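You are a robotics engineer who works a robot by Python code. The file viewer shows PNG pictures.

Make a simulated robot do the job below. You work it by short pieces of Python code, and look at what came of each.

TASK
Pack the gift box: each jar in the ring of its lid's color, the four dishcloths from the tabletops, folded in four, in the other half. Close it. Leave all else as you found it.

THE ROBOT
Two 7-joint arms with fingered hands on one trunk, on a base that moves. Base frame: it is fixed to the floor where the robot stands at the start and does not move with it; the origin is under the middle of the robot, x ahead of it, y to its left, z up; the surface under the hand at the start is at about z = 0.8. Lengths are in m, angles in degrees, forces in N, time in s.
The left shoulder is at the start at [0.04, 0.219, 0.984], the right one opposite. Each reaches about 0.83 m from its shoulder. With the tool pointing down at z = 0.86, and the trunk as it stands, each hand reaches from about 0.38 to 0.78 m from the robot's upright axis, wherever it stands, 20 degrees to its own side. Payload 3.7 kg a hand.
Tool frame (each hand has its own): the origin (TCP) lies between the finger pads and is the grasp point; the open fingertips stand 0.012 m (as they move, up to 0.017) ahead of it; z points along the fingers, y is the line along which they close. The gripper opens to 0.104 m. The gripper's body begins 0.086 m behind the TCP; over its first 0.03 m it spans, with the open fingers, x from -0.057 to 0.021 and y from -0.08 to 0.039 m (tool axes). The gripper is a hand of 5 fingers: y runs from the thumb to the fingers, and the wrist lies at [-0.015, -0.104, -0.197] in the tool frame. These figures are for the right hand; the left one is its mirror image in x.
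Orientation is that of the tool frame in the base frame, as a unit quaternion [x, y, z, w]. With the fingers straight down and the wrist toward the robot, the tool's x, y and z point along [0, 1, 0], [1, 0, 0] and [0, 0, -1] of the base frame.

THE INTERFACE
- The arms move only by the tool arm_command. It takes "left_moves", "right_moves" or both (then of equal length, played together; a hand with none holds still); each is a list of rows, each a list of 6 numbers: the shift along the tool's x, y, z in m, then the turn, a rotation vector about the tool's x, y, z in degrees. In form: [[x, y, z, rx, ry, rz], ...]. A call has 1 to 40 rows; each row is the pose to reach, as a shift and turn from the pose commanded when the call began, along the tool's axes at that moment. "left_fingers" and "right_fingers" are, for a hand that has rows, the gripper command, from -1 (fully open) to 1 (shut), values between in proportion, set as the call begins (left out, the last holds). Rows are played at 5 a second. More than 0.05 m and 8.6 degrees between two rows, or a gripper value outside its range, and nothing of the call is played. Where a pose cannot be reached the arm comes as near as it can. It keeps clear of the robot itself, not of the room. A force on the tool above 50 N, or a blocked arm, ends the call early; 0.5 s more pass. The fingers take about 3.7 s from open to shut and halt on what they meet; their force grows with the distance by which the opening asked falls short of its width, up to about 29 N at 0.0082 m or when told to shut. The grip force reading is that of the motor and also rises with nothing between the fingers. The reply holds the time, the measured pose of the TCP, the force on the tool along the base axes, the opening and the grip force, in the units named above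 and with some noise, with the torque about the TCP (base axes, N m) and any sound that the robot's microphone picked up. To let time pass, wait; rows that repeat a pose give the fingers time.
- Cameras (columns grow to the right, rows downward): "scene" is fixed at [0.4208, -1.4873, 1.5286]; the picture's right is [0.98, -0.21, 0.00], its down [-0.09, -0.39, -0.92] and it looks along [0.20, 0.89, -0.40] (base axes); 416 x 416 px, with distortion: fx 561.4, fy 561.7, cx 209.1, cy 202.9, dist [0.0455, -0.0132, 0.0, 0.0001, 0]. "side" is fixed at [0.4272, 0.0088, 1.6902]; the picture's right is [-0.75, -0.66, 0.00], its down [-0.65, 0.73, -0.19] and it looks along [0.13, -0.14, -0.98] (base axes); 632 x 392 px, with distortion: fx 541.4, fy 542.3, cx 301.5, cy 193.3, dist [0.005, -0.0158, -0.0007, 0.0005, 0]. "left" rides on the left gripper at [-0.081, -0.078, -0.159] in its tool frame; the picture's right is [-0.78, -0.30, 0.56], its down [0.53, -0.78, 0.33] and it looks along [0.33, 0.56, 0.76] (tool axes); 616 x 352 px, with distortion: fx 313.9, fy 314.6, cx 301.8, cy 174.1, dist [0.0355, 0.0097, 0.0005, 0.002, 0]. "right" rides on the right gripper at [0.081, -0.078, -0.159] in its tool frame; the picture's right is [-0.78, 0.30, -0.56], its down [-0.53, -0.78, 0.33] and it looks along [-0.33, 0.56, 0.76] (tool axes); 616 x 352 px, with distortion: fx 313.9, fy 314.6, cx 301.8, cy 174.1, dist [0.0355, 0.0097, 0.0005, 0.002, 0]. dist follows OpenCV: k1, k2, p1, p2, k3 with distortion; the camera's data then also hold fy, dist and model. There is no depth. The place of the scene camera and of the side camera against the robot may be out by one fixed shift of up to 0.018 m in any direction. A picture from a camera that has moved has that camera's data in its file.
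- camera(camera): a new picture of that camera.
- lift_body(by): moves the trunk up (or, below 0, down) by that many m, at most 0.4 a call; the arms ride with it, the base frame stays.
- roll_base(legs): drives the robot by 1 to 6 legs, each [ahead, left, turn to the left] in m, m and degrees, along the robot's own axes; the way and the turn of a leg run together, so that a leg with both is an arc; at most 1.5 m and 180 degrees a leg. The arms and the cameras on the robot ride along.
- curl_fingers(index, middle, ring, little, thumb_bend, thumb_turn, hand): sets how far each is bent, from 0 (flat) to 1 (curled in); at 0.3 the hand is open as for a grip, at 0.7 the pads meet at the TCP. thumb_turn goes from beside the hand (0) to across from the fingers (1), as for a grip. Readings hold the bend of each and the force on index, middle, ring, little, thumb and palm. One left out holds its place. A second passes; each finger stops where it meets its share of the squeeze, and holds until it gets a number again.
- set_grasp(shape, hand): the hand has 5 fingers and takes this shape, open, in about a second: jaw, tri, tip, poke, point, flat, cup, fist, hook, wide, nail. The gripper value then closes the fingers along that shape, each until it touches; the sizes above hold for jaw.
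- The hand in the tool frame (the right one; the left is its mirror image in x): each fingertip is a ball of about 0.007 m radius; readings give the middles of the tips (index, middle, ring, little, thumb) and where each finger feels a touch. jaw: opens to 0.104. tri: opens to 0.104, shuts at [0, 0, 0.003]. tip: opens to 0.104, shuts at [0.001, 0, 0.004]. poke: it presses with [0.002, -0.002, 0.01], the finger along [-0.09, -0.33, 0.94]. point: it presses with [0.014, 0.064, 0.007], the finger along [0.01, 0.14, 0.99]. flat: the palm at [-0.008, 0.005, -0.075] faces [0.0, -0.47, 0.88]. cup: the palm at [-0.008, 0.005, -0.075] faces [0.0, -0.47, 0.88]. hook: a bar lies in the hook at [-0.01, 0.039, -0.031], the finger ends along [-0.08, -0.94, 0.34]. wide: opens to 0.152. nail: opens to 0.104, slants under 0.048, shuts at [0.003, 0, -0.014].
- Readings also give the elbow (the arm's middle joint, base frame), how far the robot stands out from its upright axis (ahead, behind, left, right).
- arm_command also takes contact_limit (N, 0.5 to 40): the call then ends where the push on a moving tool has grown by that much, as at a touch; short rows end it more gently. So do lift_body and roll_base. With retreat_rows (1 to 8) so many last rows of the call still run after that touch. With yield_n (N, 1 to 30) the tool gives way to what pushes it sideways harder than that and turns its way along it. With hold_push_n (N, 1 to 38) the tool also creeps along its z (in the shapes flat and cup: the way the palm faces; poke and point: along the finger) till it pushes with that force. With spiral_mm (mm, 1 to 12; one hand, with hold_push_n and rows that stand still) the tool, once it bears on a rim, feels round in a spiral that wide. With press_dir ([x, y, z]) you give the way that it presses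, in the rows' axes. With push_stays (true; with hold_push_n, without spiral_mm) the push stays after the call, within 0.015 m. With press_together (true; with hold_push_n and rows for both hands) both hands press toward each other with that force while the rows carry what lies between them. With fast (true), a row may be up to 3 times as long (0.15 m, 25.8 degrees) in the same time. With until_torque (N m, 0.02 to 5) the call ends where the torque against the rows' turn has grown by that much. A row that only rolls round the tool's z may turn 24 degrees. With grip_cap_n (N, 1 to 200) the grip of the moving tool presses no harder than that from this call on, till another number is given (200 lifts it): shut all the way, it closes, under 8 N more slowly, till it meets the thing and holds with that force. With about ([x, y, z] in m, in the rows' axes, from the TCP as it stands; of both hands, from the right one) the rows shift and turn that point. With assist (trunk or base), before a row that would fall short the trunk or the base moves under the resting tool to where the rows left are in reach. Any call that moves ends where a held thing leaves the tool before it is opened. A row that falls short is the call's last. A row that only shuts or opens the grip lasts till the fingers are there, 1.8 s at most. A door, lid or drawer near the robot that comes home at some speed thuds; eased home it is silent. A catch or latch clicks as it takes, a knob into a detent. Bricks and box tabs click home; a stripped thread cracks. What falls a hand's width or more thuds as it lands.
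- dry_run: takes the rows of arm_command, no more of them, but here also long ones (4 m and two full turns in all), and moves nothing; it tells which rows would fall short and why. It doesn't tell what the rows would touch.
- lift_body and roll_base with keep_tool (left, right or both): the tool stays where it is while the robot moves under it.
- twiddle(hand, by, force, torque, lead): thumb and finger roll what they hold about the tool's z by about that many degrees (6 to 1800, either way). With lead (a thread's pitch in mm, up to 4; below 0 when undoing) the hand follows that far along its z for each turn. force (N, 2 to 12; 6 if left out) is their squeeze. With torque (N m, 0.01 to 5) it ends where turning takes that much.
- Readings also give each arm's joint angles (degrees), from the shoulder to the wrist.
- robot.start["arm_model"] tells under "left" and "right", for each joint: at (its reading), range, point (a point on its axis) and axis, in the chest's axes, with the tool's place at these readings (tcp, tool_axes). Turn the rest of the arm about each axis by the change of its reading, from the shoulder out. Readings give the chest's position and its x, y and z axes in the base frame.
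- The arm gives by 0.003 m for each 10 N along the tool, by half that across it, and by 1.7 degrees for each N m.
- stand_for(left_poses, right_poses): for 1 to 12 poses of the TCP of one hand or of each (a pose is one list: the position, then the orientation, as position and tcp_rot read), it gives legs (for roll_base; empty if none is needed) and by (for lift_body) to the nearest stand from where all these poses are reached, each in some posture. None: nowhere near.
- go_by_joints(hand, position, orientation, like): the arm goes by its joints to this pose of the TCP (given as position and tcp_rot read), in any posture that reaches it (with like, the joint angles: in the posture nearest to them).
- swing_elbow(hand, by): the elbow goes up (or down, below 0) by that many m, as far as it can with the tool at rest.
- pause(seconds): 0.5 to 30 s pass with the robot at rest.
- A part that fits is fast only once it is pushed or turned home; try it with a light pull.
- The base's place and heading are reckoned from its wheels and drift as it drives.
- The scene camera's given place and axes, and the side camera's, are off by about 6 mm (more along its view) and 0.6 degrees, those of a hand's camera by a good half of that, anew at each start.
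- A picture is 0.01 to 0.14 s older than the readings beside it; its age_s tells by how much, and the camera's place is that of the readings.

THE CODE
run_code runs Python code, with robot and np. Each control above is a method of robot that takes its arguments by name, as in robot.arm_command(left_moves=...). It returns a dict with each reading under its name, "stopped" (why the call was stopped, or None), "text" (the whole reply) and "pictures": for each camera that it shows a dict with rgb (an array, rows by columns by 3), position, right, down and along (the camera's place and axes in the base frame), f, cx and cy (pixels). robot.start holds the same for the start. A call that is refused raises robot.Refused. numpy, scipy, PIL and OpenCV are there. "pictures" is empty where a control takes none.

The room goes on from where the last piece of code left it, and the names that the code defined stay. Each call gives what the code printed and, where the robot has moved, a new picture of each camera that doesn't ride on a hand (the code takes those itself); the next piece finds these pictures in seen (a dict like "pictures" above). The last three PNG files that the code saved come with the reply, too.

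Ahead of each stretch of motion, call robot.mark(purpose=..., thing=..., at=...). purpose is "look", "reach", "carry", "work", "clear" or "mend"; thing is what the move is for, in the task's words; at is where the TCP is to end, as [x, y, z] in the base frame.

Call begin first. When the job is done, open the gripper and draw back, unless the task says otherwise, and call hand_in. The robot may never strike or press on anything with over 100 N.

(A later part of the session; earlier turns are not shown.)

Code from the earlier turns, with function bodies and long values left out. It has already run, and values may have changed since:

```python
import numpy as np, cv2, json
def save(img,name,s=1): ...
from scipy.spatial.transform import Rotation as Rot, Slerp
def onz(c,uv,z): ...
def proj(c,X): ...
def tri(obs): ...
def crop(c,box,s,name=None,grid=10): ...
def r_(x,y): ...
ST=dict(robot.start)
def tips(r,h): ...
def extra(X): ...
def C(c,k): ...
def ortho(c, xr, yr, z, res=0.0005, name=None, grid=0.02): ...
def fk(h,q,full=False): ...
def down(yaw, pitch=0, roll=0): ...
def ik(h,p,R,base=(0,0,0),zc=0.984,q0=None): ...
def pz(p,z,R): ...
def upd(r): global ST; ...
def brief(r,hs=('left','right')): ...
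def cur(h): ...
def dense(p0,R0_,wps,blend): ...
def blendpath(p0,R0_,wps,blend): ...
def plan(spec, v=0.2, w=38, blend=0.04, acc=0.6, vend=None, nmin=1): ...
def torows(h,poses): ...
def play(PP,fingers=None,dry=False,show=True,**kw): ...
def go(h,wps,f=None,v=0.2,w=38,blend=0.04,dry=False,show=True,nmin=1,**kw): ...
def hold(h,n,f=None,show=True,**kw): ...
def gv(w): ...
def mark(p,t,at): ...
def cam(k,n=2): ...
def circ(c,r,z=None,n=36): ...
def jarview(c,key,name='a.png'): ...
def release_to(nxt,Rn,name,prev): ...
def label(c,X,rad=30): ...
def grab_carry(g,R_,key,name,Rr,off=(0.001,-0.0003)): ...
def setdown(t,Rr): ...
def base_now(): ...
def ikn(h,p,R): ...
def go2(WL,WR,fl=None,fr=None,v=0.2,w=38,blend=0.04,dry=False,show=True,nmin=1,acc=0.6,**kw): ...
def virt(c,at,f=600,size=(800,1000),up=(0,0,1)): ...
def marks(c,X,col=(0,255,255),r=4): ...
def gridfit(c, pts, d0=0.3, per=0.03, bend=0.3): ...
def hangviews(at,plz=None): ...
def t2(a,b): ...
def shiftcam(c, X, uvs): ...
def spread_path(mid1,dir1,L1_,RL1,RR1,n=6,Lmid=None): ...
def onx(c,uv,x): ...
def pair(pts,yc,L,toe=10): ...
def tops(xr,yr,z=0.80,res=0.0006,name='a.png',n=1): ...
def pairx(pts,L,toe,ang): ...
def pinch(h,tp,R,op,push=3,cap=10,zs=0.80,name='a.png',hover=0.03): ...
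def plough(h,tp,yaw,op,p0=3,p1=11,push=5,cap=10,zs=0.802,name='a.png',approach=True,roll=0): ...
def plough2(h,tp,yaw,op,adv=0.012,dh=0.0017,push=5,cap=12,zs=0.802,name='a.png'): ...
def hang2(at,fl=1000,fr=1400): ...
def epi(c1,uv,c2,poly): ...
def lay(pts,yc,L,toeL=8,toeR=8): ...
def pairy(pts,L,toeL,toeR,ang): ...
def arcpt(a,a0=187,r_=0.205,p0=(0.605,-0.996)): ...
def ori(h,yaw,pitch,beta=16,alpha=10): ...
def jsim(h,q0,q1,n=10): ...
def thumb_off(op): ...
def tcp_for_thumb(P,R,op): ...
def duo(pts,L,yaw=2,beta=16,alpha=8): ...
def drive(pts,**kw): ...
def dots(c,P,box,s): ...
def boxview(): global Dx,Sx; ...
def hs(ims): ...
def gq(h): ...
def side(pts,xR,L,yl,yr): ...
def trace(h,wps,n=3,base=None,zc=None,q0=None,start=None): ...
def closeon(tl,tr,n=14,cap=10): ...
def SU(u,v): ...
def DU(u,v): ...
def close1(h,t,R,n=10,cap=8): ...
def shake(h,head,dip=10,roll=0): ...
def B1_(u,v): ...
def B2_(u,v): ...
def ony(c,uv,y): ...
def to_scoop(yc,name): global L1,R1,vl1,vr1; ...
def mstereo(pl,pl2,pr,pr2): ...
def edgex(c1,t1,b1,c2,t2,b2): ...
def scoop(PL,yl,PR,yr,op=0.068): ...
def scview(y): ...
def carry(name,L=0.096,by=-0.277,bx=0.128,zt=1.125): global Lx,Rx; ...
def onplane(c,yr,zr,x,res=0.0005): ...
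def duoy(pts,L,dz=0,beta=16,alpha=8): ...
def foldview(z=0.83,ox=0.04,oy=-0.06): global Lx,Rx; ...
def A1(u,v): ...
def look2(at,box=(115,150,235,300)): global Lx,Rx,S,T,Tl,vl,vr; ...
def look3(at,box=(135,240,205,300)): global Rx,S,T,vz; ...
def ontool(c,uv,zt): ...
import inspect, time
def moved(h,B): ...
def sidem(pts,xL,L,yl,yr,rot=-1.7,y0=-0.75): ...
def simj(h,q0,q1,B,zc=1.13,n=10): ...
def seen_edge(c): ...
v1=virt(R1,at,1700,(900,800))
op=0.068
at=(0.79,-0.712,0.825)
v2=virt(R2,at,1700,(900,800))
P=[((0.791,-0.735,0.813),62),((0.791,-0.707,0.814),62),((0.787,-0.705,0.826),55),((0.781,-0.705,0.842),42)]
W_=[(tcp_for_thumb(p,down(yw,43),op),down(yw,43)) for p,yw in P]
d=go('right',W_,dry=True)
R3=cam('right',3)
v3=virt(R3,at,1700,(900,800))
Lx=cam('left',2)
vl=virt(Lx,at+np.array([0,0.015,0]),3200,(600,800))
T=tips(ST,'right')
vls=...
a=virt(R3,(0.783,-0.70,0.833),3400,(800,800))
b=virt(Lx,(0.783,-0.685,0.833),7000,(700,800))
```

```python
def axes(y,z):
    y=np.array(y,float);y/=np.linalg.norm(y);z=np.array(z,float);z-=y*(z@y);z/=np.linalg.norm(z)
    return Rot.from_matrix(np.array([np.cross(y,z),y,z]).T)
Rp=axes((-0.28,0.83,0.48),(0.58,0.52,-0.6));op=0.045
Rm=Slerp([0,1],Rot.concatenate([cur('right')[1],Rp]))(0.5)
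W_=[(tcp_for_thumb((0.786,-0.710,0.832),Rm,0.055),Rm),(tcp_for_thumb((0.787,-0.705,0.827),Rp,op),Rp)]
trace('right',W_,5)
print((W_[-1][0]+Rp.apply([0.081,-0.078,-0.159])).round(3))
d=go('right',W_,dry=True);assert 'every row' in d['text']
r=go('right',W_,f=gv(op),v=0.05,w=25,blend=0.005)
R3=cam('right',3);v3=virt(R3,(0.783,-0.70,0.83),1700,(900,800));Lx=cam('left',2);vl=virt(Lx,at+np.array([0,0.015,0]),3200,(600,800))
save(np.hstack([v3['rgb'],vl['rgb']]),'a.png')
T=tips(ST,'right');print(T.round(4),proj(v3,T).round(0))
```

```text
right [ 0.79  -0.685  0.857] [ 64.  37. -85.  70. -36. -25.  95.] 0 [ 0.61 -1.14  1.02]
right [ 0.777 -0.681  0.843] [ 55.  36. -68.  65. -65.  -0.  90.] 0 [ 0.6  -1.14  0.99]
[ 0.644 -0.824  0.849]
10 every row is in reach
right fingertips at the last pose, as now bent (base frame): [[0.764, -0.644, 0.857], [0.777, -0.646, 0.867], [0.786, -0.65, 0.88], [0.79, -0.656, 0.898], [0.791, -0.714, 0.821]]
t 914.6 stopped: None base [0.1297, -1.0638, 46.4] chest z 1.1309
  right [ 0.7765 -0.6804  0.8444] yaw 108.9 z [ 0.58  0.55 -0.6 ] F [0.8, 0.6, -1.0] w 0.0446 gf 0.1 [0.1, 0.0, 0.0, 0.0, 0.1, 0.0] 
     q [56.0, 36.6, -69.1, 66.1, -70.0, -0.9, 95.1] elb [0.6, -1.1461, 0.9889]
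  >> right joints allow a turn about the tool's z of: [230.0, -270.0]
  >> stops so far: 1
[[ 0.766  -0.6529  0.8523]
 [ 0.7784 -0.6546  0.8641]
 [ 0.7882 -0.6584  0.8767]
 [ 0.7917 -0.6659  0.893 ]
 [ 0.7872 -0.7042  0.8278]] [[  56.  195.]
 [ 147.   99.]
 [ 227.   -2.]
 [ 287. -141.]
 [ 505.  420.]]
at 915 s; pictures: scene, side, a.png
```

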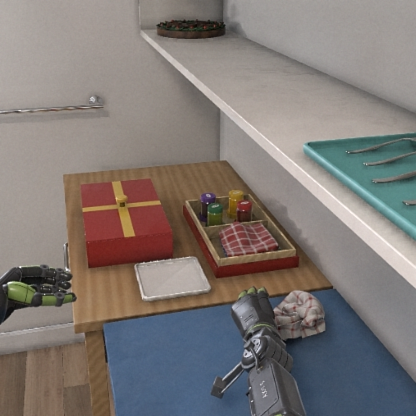

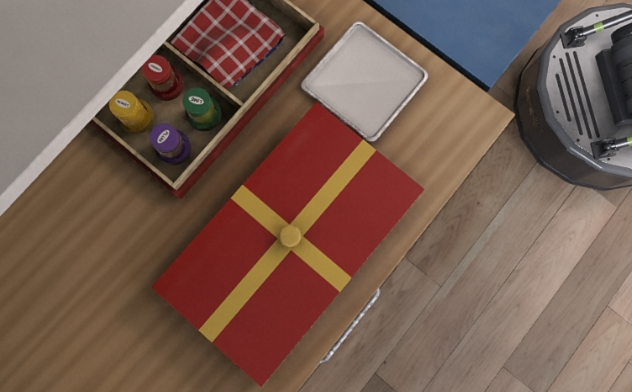

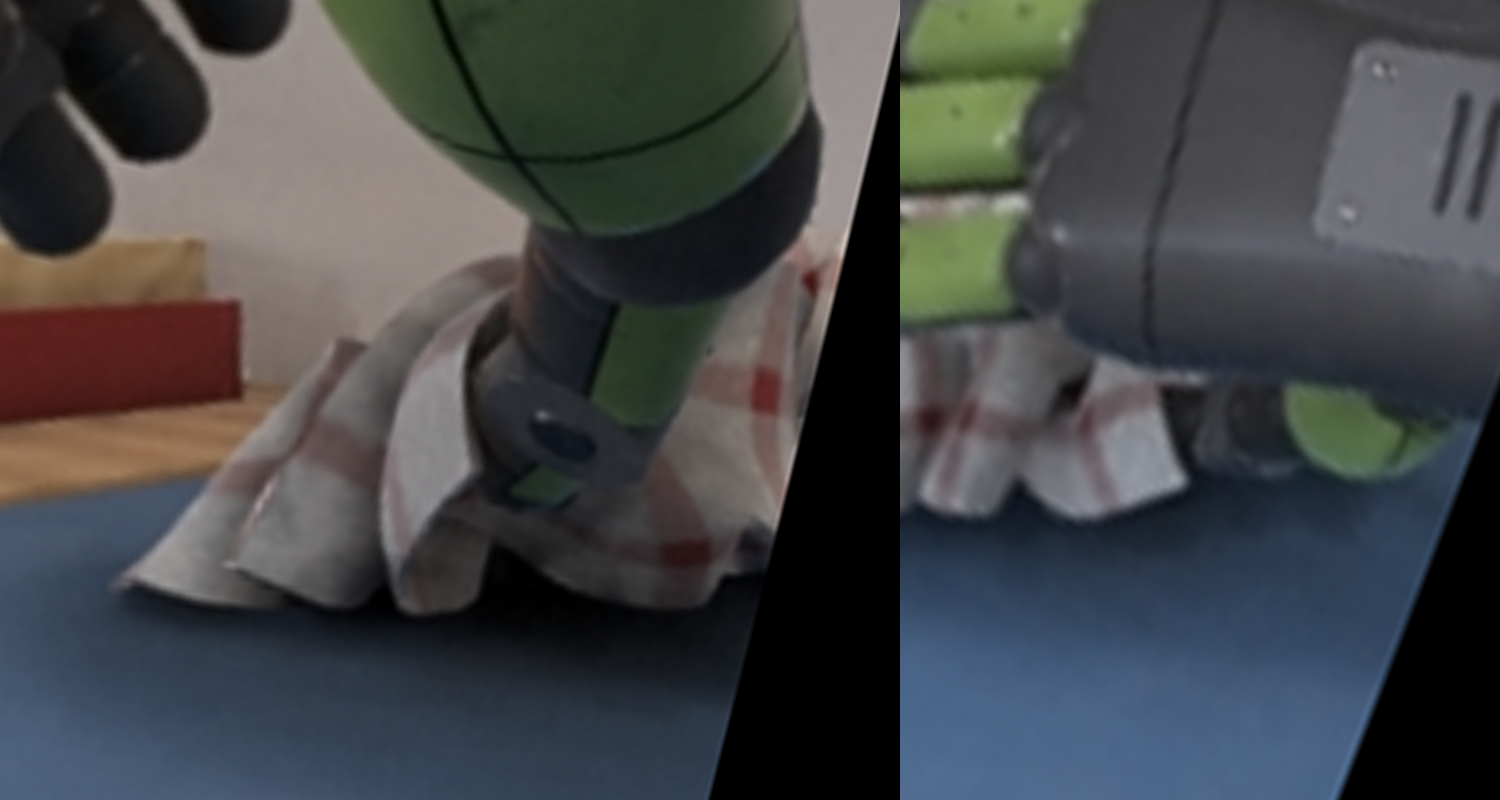

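```python
mark('reach','white dishcloth',tcp_for_thumb((0.786,-0.701,0.828),Rp,0.002))
r=close1('right',(0.786,-0.701,0.828),Rp,n=11,cap=8)
print(gq('right'))
R3=cam('right',3);v3=virt(R3,(0.783,-0.70,0.83),1700,(900,800));Lx=cam('left',2);vl=virt(Lx,at+np.array([0,0.015,0]),3200,(600,800))
save(np.hstack([v3['rgb'],vl['rgb']]),'a.png')
```

```text
t 917.0 stopped: None base [0.1297, -1.0638, 46.4] chest z 1.1309
  right [ 0.7819 -0.694   0.8339] yaw 108.8 z [ 0.58  0.55 -0.6 ] F [0.8, 0.6, -1.0] w 0.0 gf 8.3 [0.1, 0.0, 0.1, 0.0, 0.0, 0.0] 
     q [49.1, 35.8, -57.5, 66.0, -72.2, 4.2, 89.4] elb [0.588, -1.155, 0.9649]
  >> right joints allow a turn about the tool's z of: [330.0, -260.0]
  >> stops so far: 1
{'dy': 0.0105, 'splay': 0.0177, 'di': 0.013, 'dm': 0.0147, 'gf': 8.3}
at 917 s; pictures: scene, side, a.png
```

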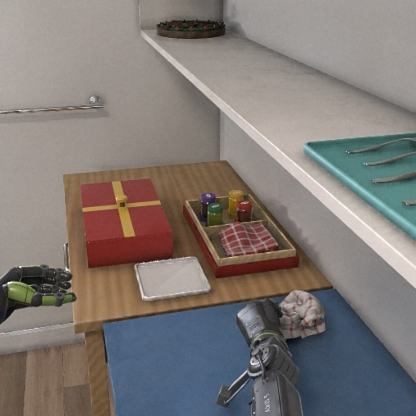

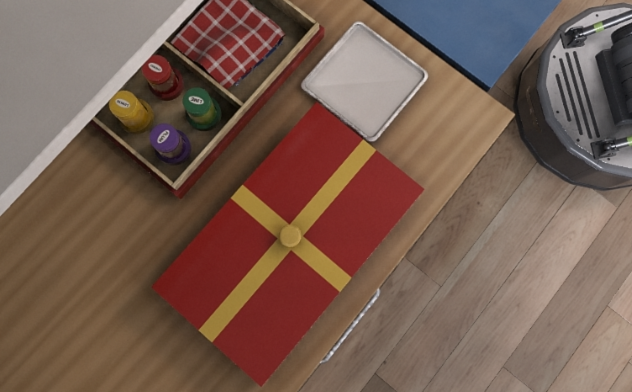

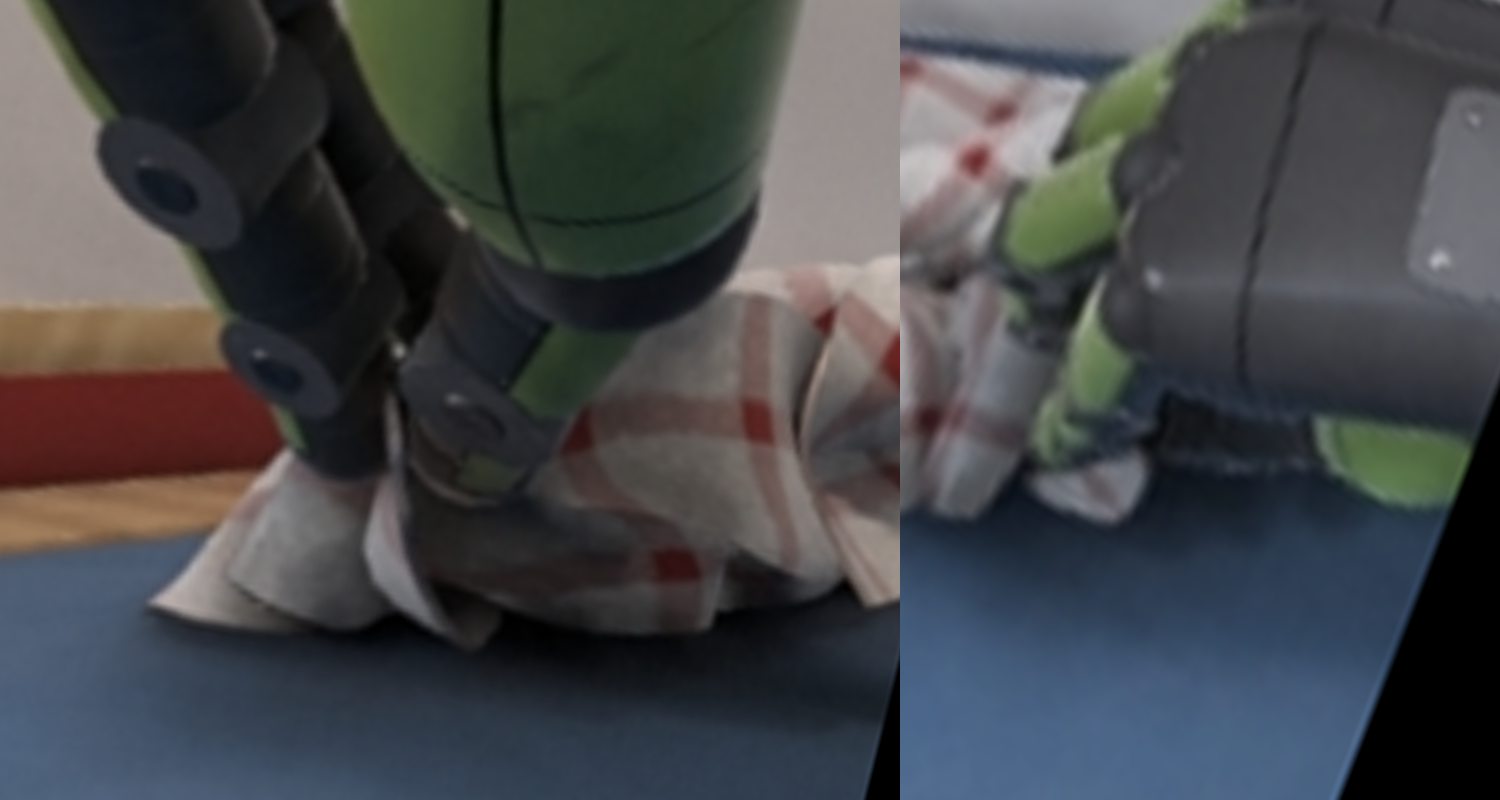

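```python
Ra_=Slerp([0,1],Rot.concatenate([Rp,down(45,38)]))(0.55)
W_=[((0.775,-0.70,0.885),Ra_),((0.73,-0.705,0.97),down(48,35)),((0.64,-0.715,1.08),down(52,24)),((0.58,-0.715,1.185),down(58,10))]
trace('right',W_,8)
d=go('right',W_,dry=True);assert 'every row' in d['text']
mark('carry','white dishcloth',W_[-1][0])
r=go('right',W_,v=0.14,w=30)
print(gq('right'))
time.sleep(2.5)
S=cam('scene',3);Lx=cam('left',2);Rx=cam('right',2)
at=(0.58,-0.715,1.0)
vl=virt(Lx,at,700,(750,1000));vr=virt(Rx,at,900,(750,1000))
save(np.hstack([vl['rgb'],vr['rgb']]),'a.png');save(S['rgb'],'b.png',2.2)
```

```text
right [ 0.775 -0.7    0.885] [ 70.  42. -91.  80. -19. -29.  85.] 0 [ 0.62 -1.16  1.05]
right [ 0.73  -0.705  0.97 ] [ 82.  44. -90.  96.  13. -51.  82.] 0 [ 0.63 -1.15  1.1 ]
right [ 0.64  -0.715  1.08 ] [ 99.  41. -85. 105.  45. -68.  67.] 0 [ 0.63 -1.14  1.17]
right [ 0.58  -0.715  1.185] [112.  30. -77.  89.  74. -82.  49.] 0 [ 0.6  -1.09  1.24]
16 every row is in reach
right fingertips at the last pose, as now bent (base frame): [[0.575, -0.709, 1.181], [0.591, -0.718, 1.181], [0.604, -0.73, 1.185], [0.616, -0.737, 1.197], [0.576, -0.721, 1.18]]
t 922.1 stopped: None base [0.1297, -1.0638, 46.4] chest z 1.131
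  right [ 0.5804 -0.7153  1.185 ] yaw 58.0 z [ 0.09  0.15 -0.98] F [1.0, 0.6, -1.0] w 0.0 gf 8.0 [0.0, 0.1, 0.1, 0.0, 0.1, 0.0] 
     q [119.2, 30.7, -87.7, 89.8, 79.5, -76.0, 50.7] elb [0.5949, -1.1101, 1.2701]
  >> right joints allow a turn about the tool's z of: [110.0, -100.0]
  >> stops so far: 1
{'dy': 0.0116, 'splay': 0.0182, 'di': 0.0143, 'dm': 0.0153, 'gf': 8.0}
at 924 s; pictures: scene, side, a.png, b.png
```

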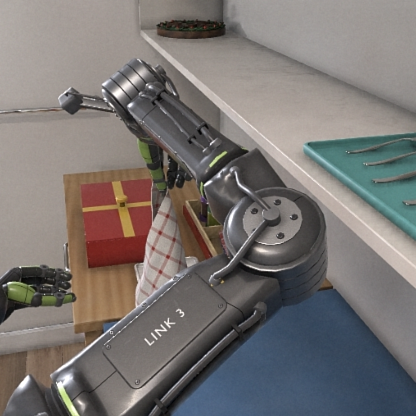

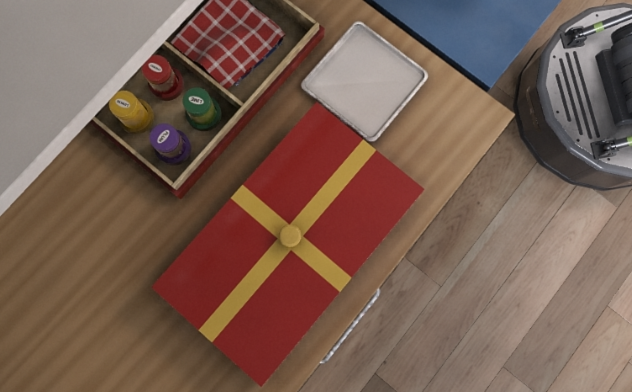

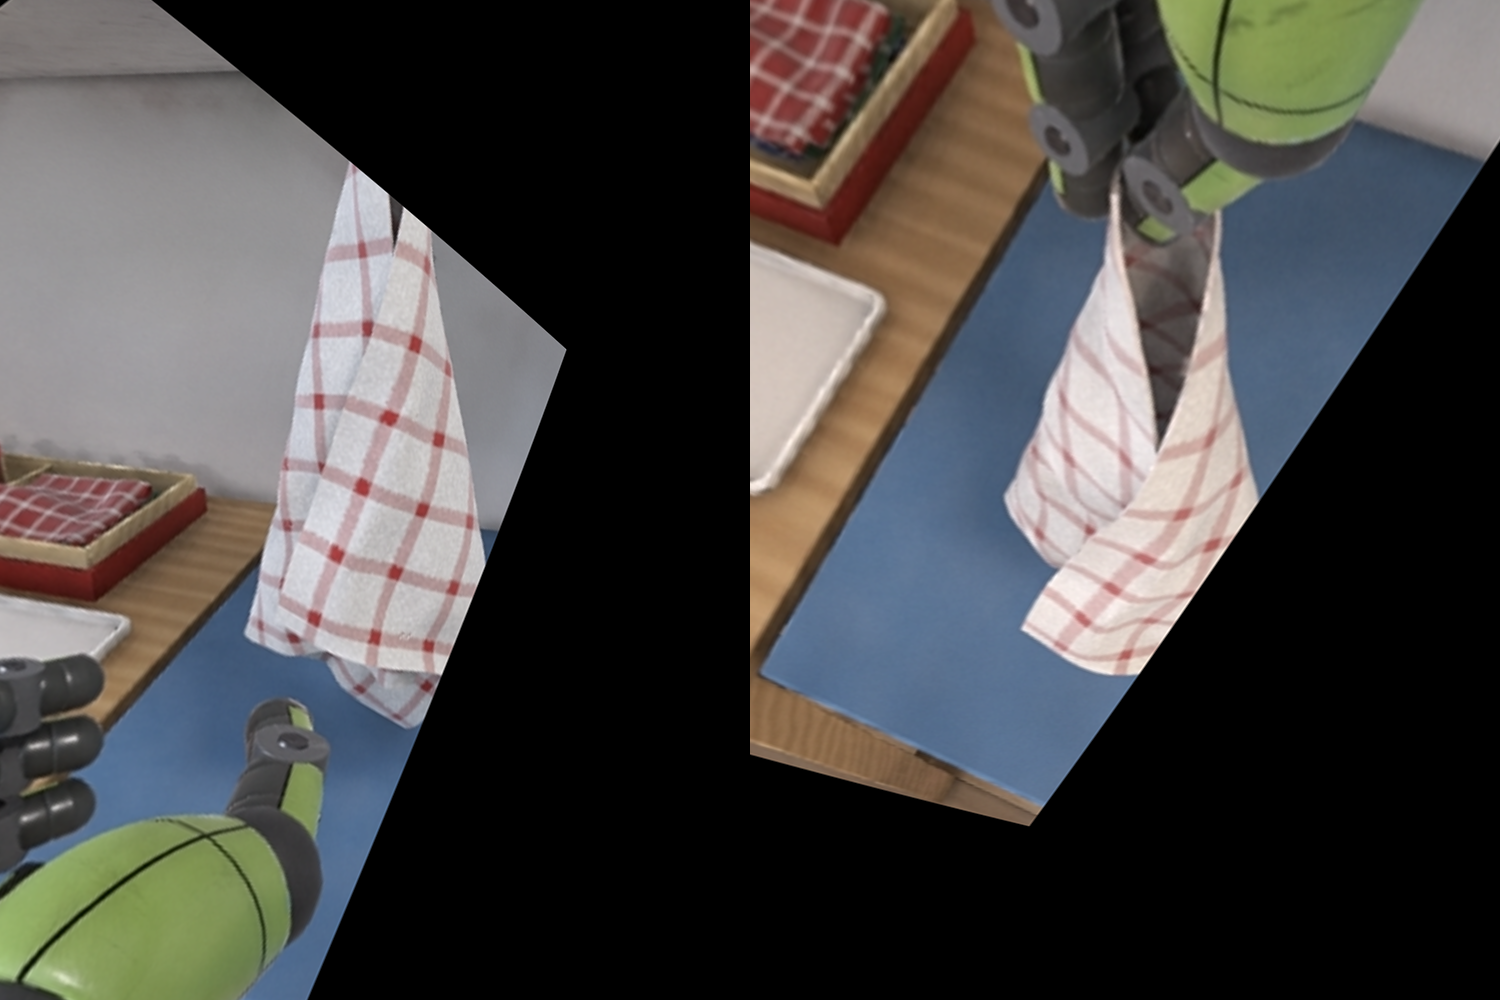

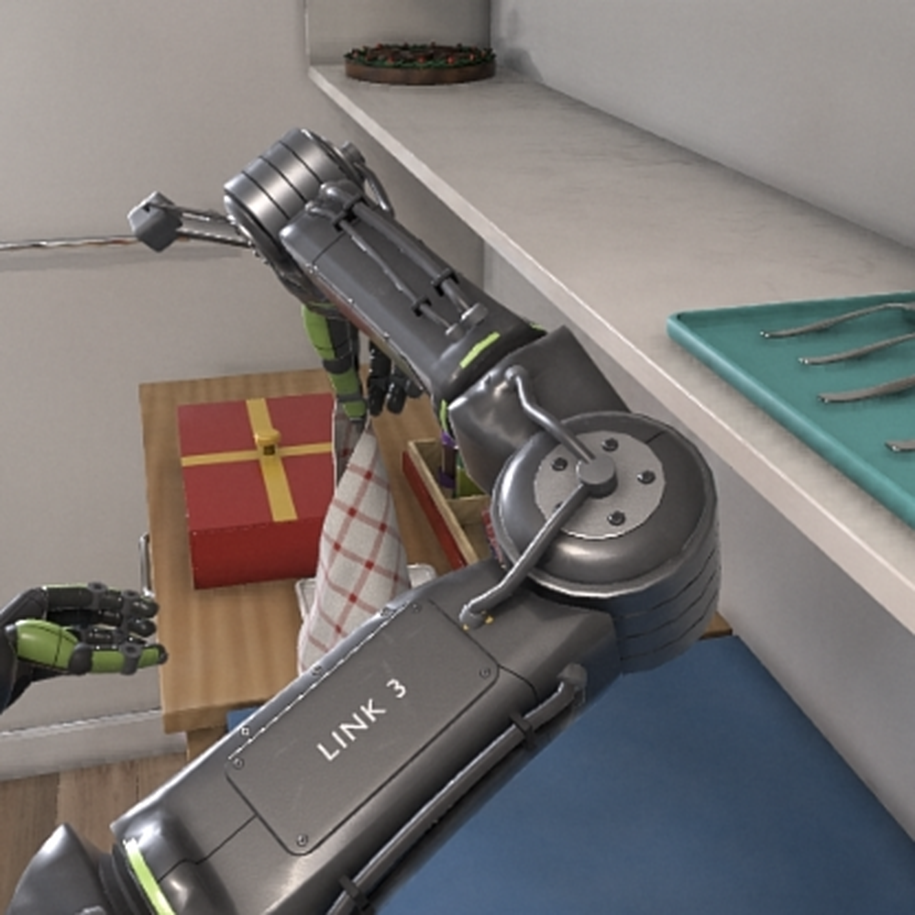

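```python
vls=dict(vl);vls['position']=vl['position']+np.array([0.004,-0.013,-0.002])
Q={}
for k,(a,b) in dict(D=((280,602),(1021,628)),d1=((314,619),(1082,619)),d2=((375,637),(1127,655)),u1=((336,553),(1115,589)),u2=((362,487),(1152,555)),u3=((389,417),(1183,514)),inner=((246,632),(1004,497)),idot=((291,636),(1091,529))).items():
    X,e=tri([(vls,a),(vr,(b[0]-750,b[1]))]);Q[k]=X;print(k,X.round(4),e)
a=virt(Lx,Q['D'],1800,(750,800));b=virt(Rx,Q['D'],2600,(750,800))
save(np.hstack([a['rgb'],b['rgb']]),'a.png')
for hd in (0,-15,-30,-45):
    for dip in (15,30):
        print(hd,dip,ikn('left',(0.54,-0.70,0.94),shake('left',hd,dip)))
for yw in (80,100,120): print(yw,ikn('right',(0.59,-0.715,1.19),down(yw,10)))
```

```text
D [ 0.525  -0.6958  0.9734] [0.0044, 0.0044]
d1 [ 0.5391 -0.7107  0.9579] [0.0002, 0.0002]
d2 [ 0.5322 -0.7366  0.9571] [0.0029, 0.0029]
u1 [ 0.5478 -0.7207  0.9874] [0.0019, 0.0019]
u2 [ 0.5567 -0.7312  1.0157] [0.0027, 0.0027]
u3 [ 0.5649 -0.7398  1.0448] [0.0015, 0.0015]
inner [ 0.5971 -0.6469  0.904 ] [0.0033, 0.0033]
idot [ 0.5912 -0.6863  0.911 ] [0.0064, 0.0064]
0 15 (array([ 55.,  21., -83., 110., -19., -78., 163.]), 0.0, array([ 0.11, -0.63,  0.96]))
0 30 (array([ 61.,  19., -79., 110.,  -1., -86., 148.]), 0.0, array([ 0.13, -0.63,  0.98]))
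-15 15 (array([ 57.,  30., -82., 110., -14., -56., 161.]), 0.0, array([ 0.07, -0.61,  0.98]))
-15 30 (array([ 64.,  28., -81., 112.,   6., -66., 143.]), 0.0, array([ 0.09, -0.6 ,  1.01]))
-30 15 (array([ 61.,  36., -83., 106.,  -9., -32., 159.]), 0.0, array([ 0.04, -0.59,  1.  ]))
-30 30 (array([ 71.,  34., -86., 108.,  16., -43., 137.]), 0.0, array([ 0.06, -0.58,  1.04]))
-45 15 (array([ 69.,  37., -90.,  96.,  -7.,  -8., 161.]), 0.0, array([ 0.05, -0.58,  1.04]))
-45 30 (array([  91.,   34., -111.,  100.,   13.,  -15.,  151.]), 0.0, array([ 0.08, -0.57,  1.13]))
80 (array([113.,  34., -80.,  83.,  92., -70.,  20.]), 0.0, array([ 0.61, -1.12,  1.24]))
100 (array([106.,  32., -70.,  73., 103., -74.,  -8.]), 0.0, array([ 0.61, -1.1 ,  1.22]))
120 (array([102.,  25., -62.,  57., 110., -86., -34.]), 0.0, array([ 0.6 , -1.06,  1.2 ]))
at 924 s; pictures: a.png
```

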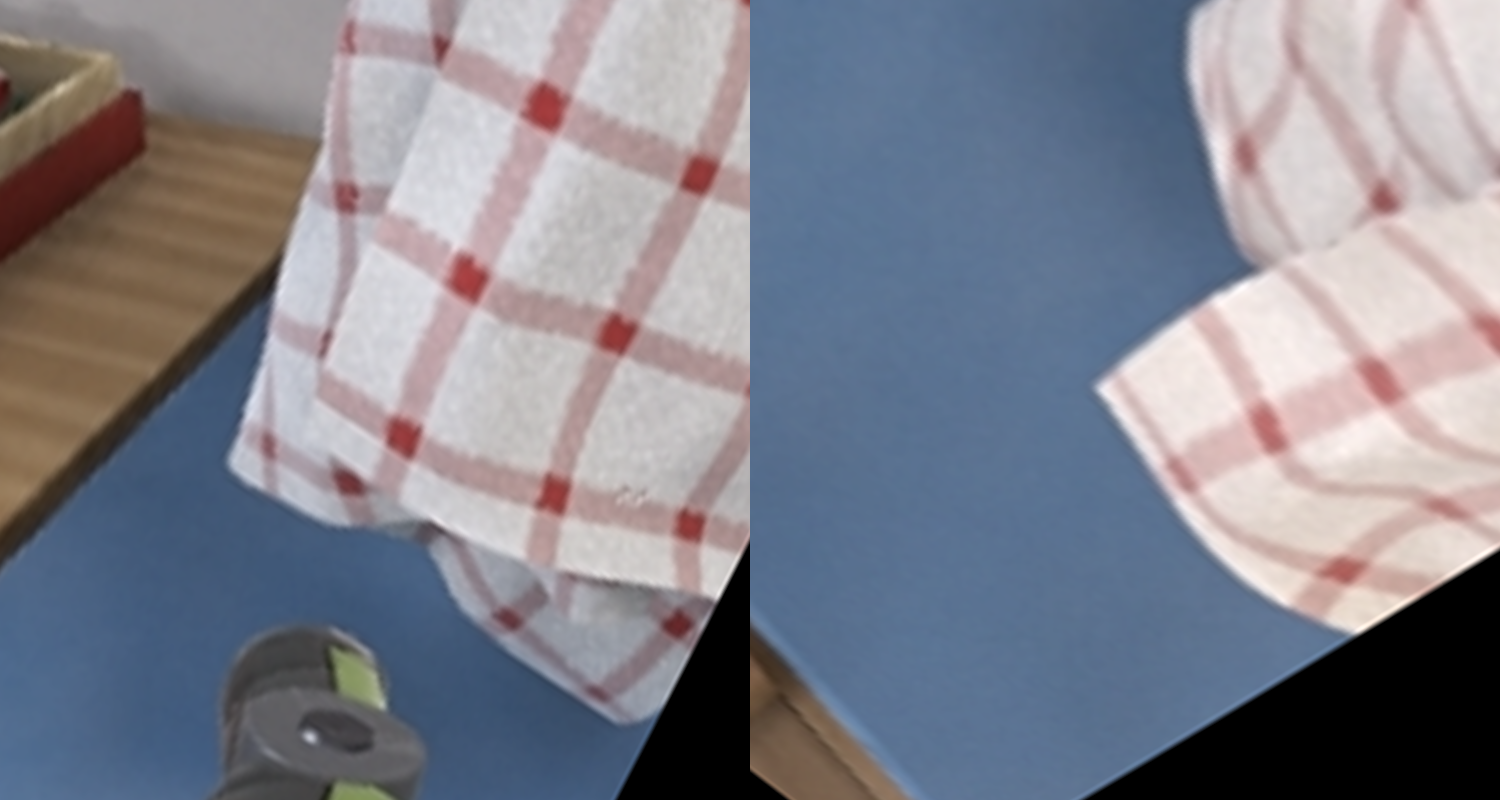

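```python
as_=dict(a);as_['position']=a['position']+np.array([0.004,-0.013,-0.002])
Q={}
for k,(u,w) in dict(D=((315,402),(1095,388)),d1=((403,438),(1180,478)),d2=((555,492),(1343,572)),u1=((467,277),(1268,428)),u2=((545,105),(1380,382)),h1=((378,225),(1200,312)),h2=((445,55),(1288,258)),m1=((617,333),(1448,507)),inner=((228,464),(1190,55)),idot=((346,482),(1384,197))).items():
    X,e=tri([(as_,u),(b,(w[0]-750,w[1]))]);Q[k]=X;print(k,X.round(4),e)
e1=Q['d1']-Q['D'];e2=Q['u1']-Q['d1'];print(e1/np.linalg.norm(e1),e2/np.linalg.norm(e2),np.linalg.norm(e2))
```

```text
D [ 0.5249 -0.6952  0.9713] [0.0042, 0.0042]
d1 [ 0.5241 -0.7118  0.968 ] [0.0035, 0.0035]
d2 [ 0.5318 -0.7365  0.9578] [0.0032, 0.0032]
u1 [ 0.5319 -0.7195  0.9954] [0.0036, 0.0036]
u2 [ 0.5392 -0.7291  1.0231] [0.0035, 0.0035]
h1 [ 0.5363 -0.703   1.    ] [0.0036, 0.0036]
h2 [ 0.5419 -0.7116  1.0281] [0.004, 0.004]
m1 [ 0.543  -0.7426  0.9835] [0.0032, 0.0032]
inner [ 0.5902 -0.6508  0.9079] [0.0016, 0.0016]
idot [ 0.5916 -0.6859  0.9096] [0.0056, 0.0056]
[-0.0501 -0.9801 -0.1922] [ 0.2651 -0.2634  0.9276] 0.02953871182696483
at 924 s; pictures: none, as the robot has not moved
```

```python
H0=cur('right')[0];H1=np.array([0.585,-0.70,1.185]);dR=Rot.from_euler('z',53,degrees=True)
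Qp={k:H1+dR.apply(v-H0) for k,v in Q.items()}
eup=dR.apply([0.265,-0.263,0.93]);ein=dR.apply([0.15,-0.94,-0.3]);ein-=eup*(ein@eup);ein/=np.linalg.norm(ein)
print(eup,ein)
Rg=Rot.from_matrix(np.array([-eup/np.linalg.norm(eup),np.cross(ein,-eup/np.linalg.norm(eup)),ein]).T)
print('y',Rg.apply([0,1,0]),shake('left',-25,20).apply([1,0,0]),shake('left',-25,20).apply([0,1,0]))
Rg=Slerp([0,1],Rot.concatenate([Rg,shake('left',-24,22)]))(0.6)
tgt=Qp['d1']+0.008*eup-np.array([0.004,-0.013,-0.002]);print(tgt)
pre=tgt-0.075*Rg.apply([0,0,1])
WL=[(pre,Rg)];WR=[(H1,down(111,10))]
trace('left',WL+[(tgt,Rg)],6);trace('right',WR,6)
d=go2(WL,WR,dry=True,w=25);assert 'every row' in d['text']
mark('reach','white dishcloth',pre)
r=go2(WL,WR,fl=gv(0.035),v=0.1,w=25)
time.sleep(3)
Lx=cam('left',2);Rx=cam('right',2)
a=virt(Lx,tgt,1300,(750,800));b=virt(Rx,tgt+[0.004,-0.013,0],2000,(750,800))
save(np.hstack([a['rgb'],b['rgb']]),'a.png');print(gq('right'))
```

```text
[0.3695 0.0534 0.93  ] [ 0.8397 -0.4472 -0.308 ]
y [ 0.3986  0.8928 -0.2096] [-0.31    0.1445 -0.9397] [0.4226 0.9063 0.    ]
[ 0.5477 -0.7293  0.9775]
left [ 0.484 -0.699  1.004] [ 67.  44. -77. 124.  16. -51. 145.] 0 [ 0.01 -0.58  1.04]
left [ 0.548 -0.729  0.977] [ 65.  30. -79. 113.   9. -53. 147.] 0 [ 0.08 -0.6   1.01]
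right [ 0.585 -0.7    1.185] [106.  27. -71.  63. 111. -76. -23.] 0 [ 0.6  -1.07  1.22]
13 every row is in reach
left fingertips at the last pose, as now bent (base frame): [[0.501, -0.675, 1.005], [0.495, -0.674, 0.99], [0.486, -0.671, 0.976], [0.472, -0.663, 0.966], [0.476, -0.725, 1.005]]
right fingertips at the last pose, as now bent (base frame): [[0.577, -0.7, 1.181], [0.594, -0.693, 1.181], [0.611, -0.69, 1.185], [0.624, -0.685, 1.197], [0.588, -0.706, 1.18]]
t 927.1 stopped: None base [0.1297, -1.0638, 46.4] chest z 1.1303
  left [ 0.4844 -0.697   1.0038] yaw 66.1 z [ 0.84 -0.41 -0.35] F [1.1, -2.3, -3.7] w 0.0353 gf 0.0 [0.0, 0.0, 0.0, 0.1, 0.0, 0.0] 
     q [60.1, 42.6, -68.8, 124.1, 17.4, -52.4, 138.8] elb [0.0079, -0.5879, 1.0142]
  right [ 0.5856 -0.6997  1.1845] yaw 110.9 z [-0.07  0.16 -0.98] F [1.2, 0.1, -2.6] w 0.0 gf 7.9 [0.0, 0.1, 0.0, 0.0, 0.1, 0.0] 
     q [105.6, 27.3, -70.3, 63.3, 110.3, -76.8, -23.0] elb [0.6049, -1.0751, 1.2162]
  >> left joints allow a turn about the tool's z of: [360.0, -100.0]
  >> right joints allow a turn about the tool's z of: [150.0, -40.0]
  >> stops so far: 1
{'dy': 0.0116, 'splay': 0.0182, 'di': 0.0143, 'dm': 0.0153, 'gf': 7.9}
at 929 s; pictures: scene, side, a.png
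```

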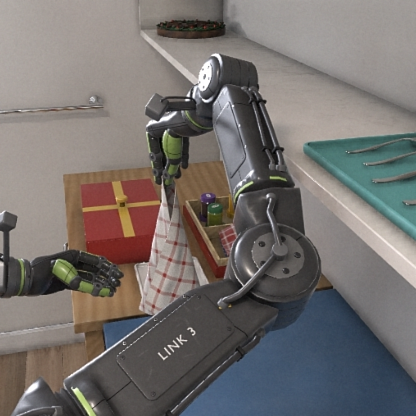

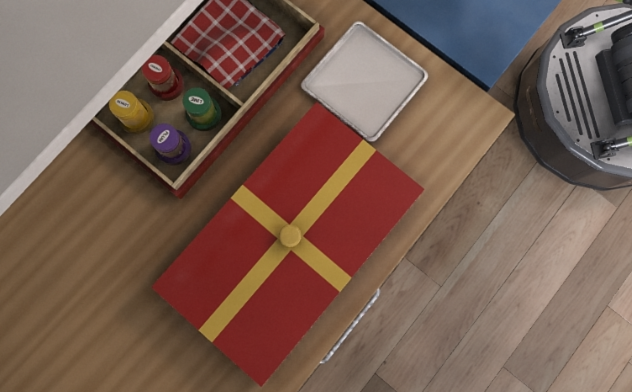

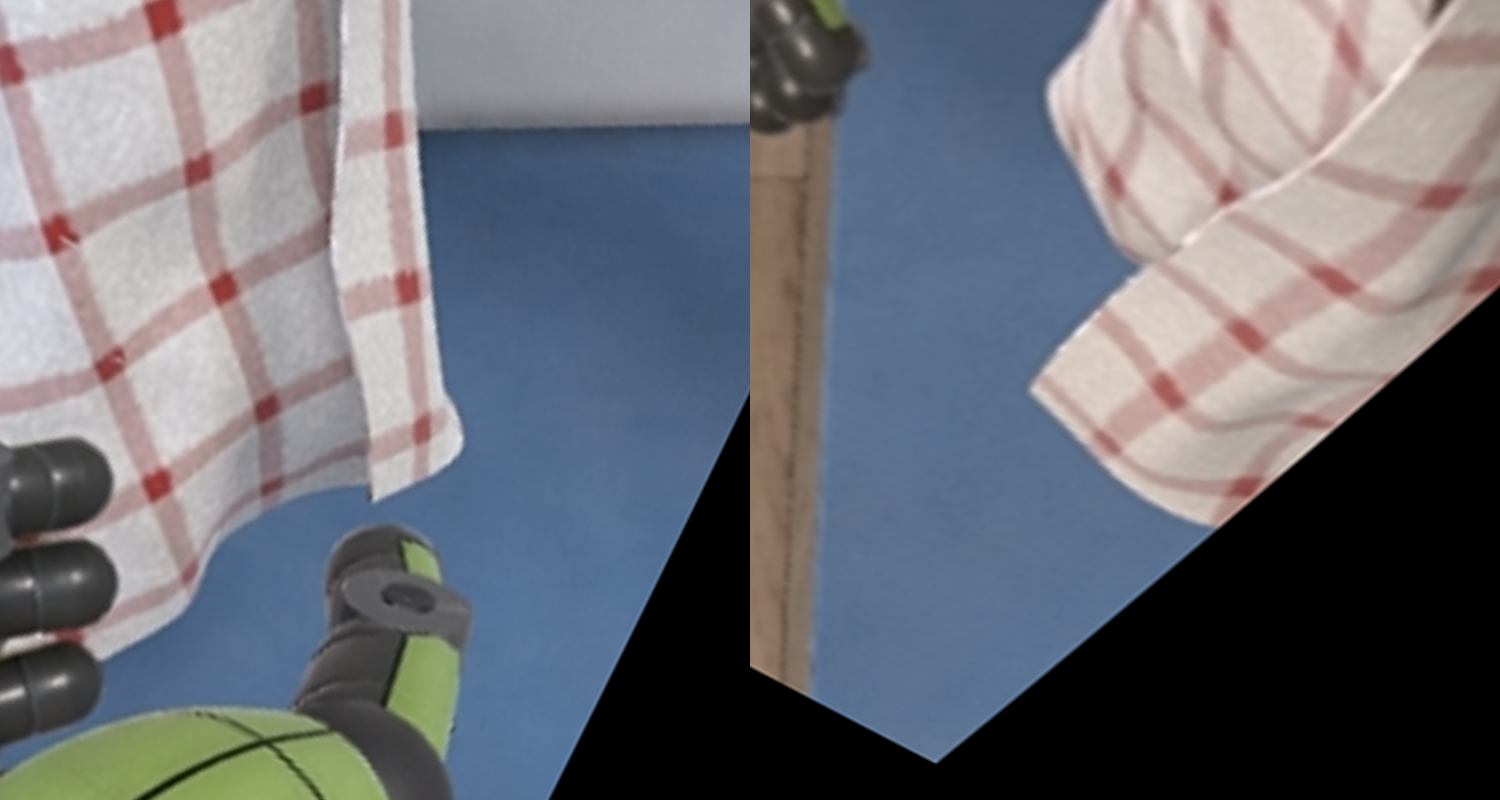

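```python
Tl=tips(ST,'left');print(Tl.round(4))
b2=virt(Rx,(0.52,-0.72,0.99),1800,(900,800))
S=cam('scene',4)
save(np.hstack([b2['rgb'],crop(S,(85,245,185,345),8,None,10)[:, :700]]),'a.png')
print(proj(b2,Tl).round(0),proj(b2,Tl+[0.004,-0.013,0]).round(0))
for k,(u,w) in dict(D=((373,501),(1030,389)),d1=((422,428),(1106,442)),u1=((406,287),(1167,390)),u2=((393,131),(1243,334))).items():
    X,e=tri([(a,u),(b,(w[0]-750,w[1]))]);print(k,X.round(4),e)
print(proj(S,Tl-[0.027,-0.07,0]).round(1))
```

```text
[[ 0.5001 -0.6757  1.0065]
 [ 0.494  -0.675   0.9898]
 [ 0.4852 -0.673   0.9775]
 [ 0.4699 -0.6649  0.9666]
 [ 0.4767 -0.7212  1.0053]]
[[409. 141.]
 [384. 168.]
 [348. 174.]
 [294. 147.]
 [228. 326.]] [[412. 205.]
 [385. 229.]
 [350. 234.]
 [295. 203.]
 [229. 394.]]
D [ 0.5352 -0.7313  0.9598] [0.0039, 0.0039]
d1 [ 0.5493 -0.7433  0.9659] [0.0042, 0.0042]
u1 [ 0.56   -0.7407  0.9939] [0.0041, 0.0041]
u2 [ 0.5714 -0.7391  1.0223] [0.004, 0.004]
[[122.5 268.2]
 [119.7 276.5]
 [115.2 282.4]
 [106.7 286.2]
 [111.  283.9]]
at 929 s; pictures: a.png
```

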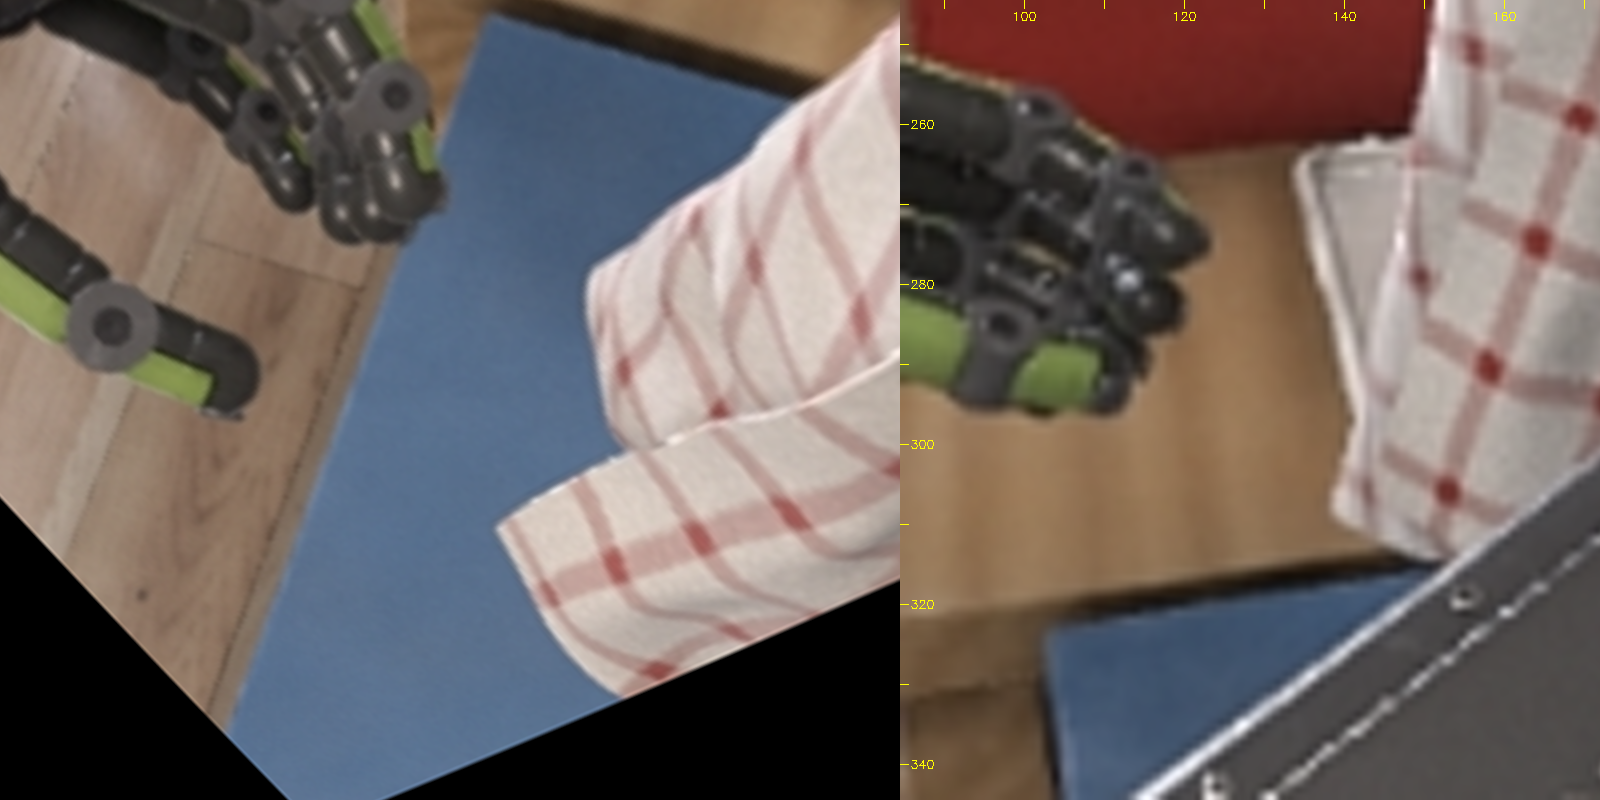

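```python
b2s=shiftcam(b2,Tl[[0,3,4]],[(410,188),(288,188),(225,372)])
Sp=dict(S);Sp['position']=S['position']+np.array([0.03,-0.055,0]);Ss=shiftcam(Sp,Tl[[0,1,4]],[(119.3,274.3),(116.5,282.5),(109.8,292.3)])
Q={}
for k,(u,w,s_) in dict(d1=((422,428),(548,594),(153,306)),u1=((406,287),(615,565),(158,290.5)),u2=((393,131),(698,538),(163.8,274.7))).items():
    X,e=tri([(a,u),(b2s,w),(Ss,s_)]);Q[k]=X;print(k,X.round(4),e,tri([(a,u),(b2s,w)])[0].round(4),tri([(a,u),(Ss,s_)])[0].round(4))
Q['D'],e=tri([(a,(373,501)),(b2s,(497,527))]);print(Q['D'].round(4),e)
Q['h1'],e=tri([(a,(343,305)),(b2s,(580,478))]);print(Q['h1'].round(4),e)
p,R=cur('left')
for k in Q: print(k,R.inv().apply(Q[k]-p).round(4))
print(R.inv().apply(tri([(a,(265,407)),(b2s,(718,410))])[0]-p),tri([(a,(272,488)),(b2s,(718,410))]),tri([(a,(157,484)),(b2s,(624,372))]))
```

```text
shift [-0.0018  0.0088  0.0017]
shift [0.0026 0.0016 0.0027]
d1 [ 0.5465 -0.7387  0.9731] [0.0021, 0.0013, 0.0028] [ 0.5462 -0.739   0.9704] [ 0.5469 -0.7377  0.9728]
u1 [ 0.5569 -0.7361  1.0005] [0.0022, 0.0012, 0.0028] [ 0.5569 -0.7365  0.9977] [ 0.557  -0.7352  1.0004]
u2 [ 0.5684 -0.7345  1.0284] [0.0026, 0.0012, 0.0031] [ 0.5687 -0.7349  1.0253] [ 0.5682 -0.7335  1.0284]
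[ 0.5324 -0.7272  0.9646] [0.0001, 0.0001]
[ 0.5466 -0.7231  1.0019] [0.0001, 0.0001]
d1 [ 0.0039 -0.0086  0.0794]
u1 [-0.0252 -0.0044  0.0775]
u2 [-0.0551 -0.0006  0.0767]
D [ 0.0175 -0.0032  0.0658]
h1 [-0.0219  0.0031  0.063 ]
[0.0064 0.0368 0.0851] (array([ 0.5687, -0.6962,  0.9438]), [0.0129, 0.0129]) (array([ 0.5504, -0.6842,  0.9564]), [0.0001, 0.0001])
at 929 s; pictures: none, as the robot has not moved
```

```python
tgt=p+R.apply([-0.004,-0.006,0.080])
mark('reach','white dishcloth',tgt)
r=go('left',[(p+R.apply([-0.004,-0.004,0.04]),R),(tgt,R)],f=gv(0.028),v=0.08,blend=0.02)
time.sleep(0.8)
Lx=cam('left',2);Rx=cam('right',2)
a=virt(Lx,tgt,1300,(750,800));b=virt(Rx,tgt+[0.002,-0.009,0],2400,(750,800))
save(np.hstack([a['rgb'],b['rgb']]),'a.png')
S=cam('scene',3);save(crop(S,(105,255,195,335),10,None,10),'b.png')
```

```text
t 930.8 stopped: None base [0.1297, -1.0638, 46.4] chest z 1.1316
  left [ 0.5513 -0.736   0.9793] yaw 66.1 z [ 0.85 -0.41 -0.35] F [1.3, -2.2, -3.4] w 0.029 gf 0.0 [0.1, 0.0, 0.0, 0.0, 0.1, 0.0] 
     q [59.3, 27.7, -72.2, 113.6, 9.6, -55.5, 140.6] elb [0.0831, -0.6109, 0.9891]
  >> left joints allow a turn about the tool's z of: [350.0, -110.0]
  >> stops so far: 1
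at 931 s; pictures: scene, side, a.png, b.png
```

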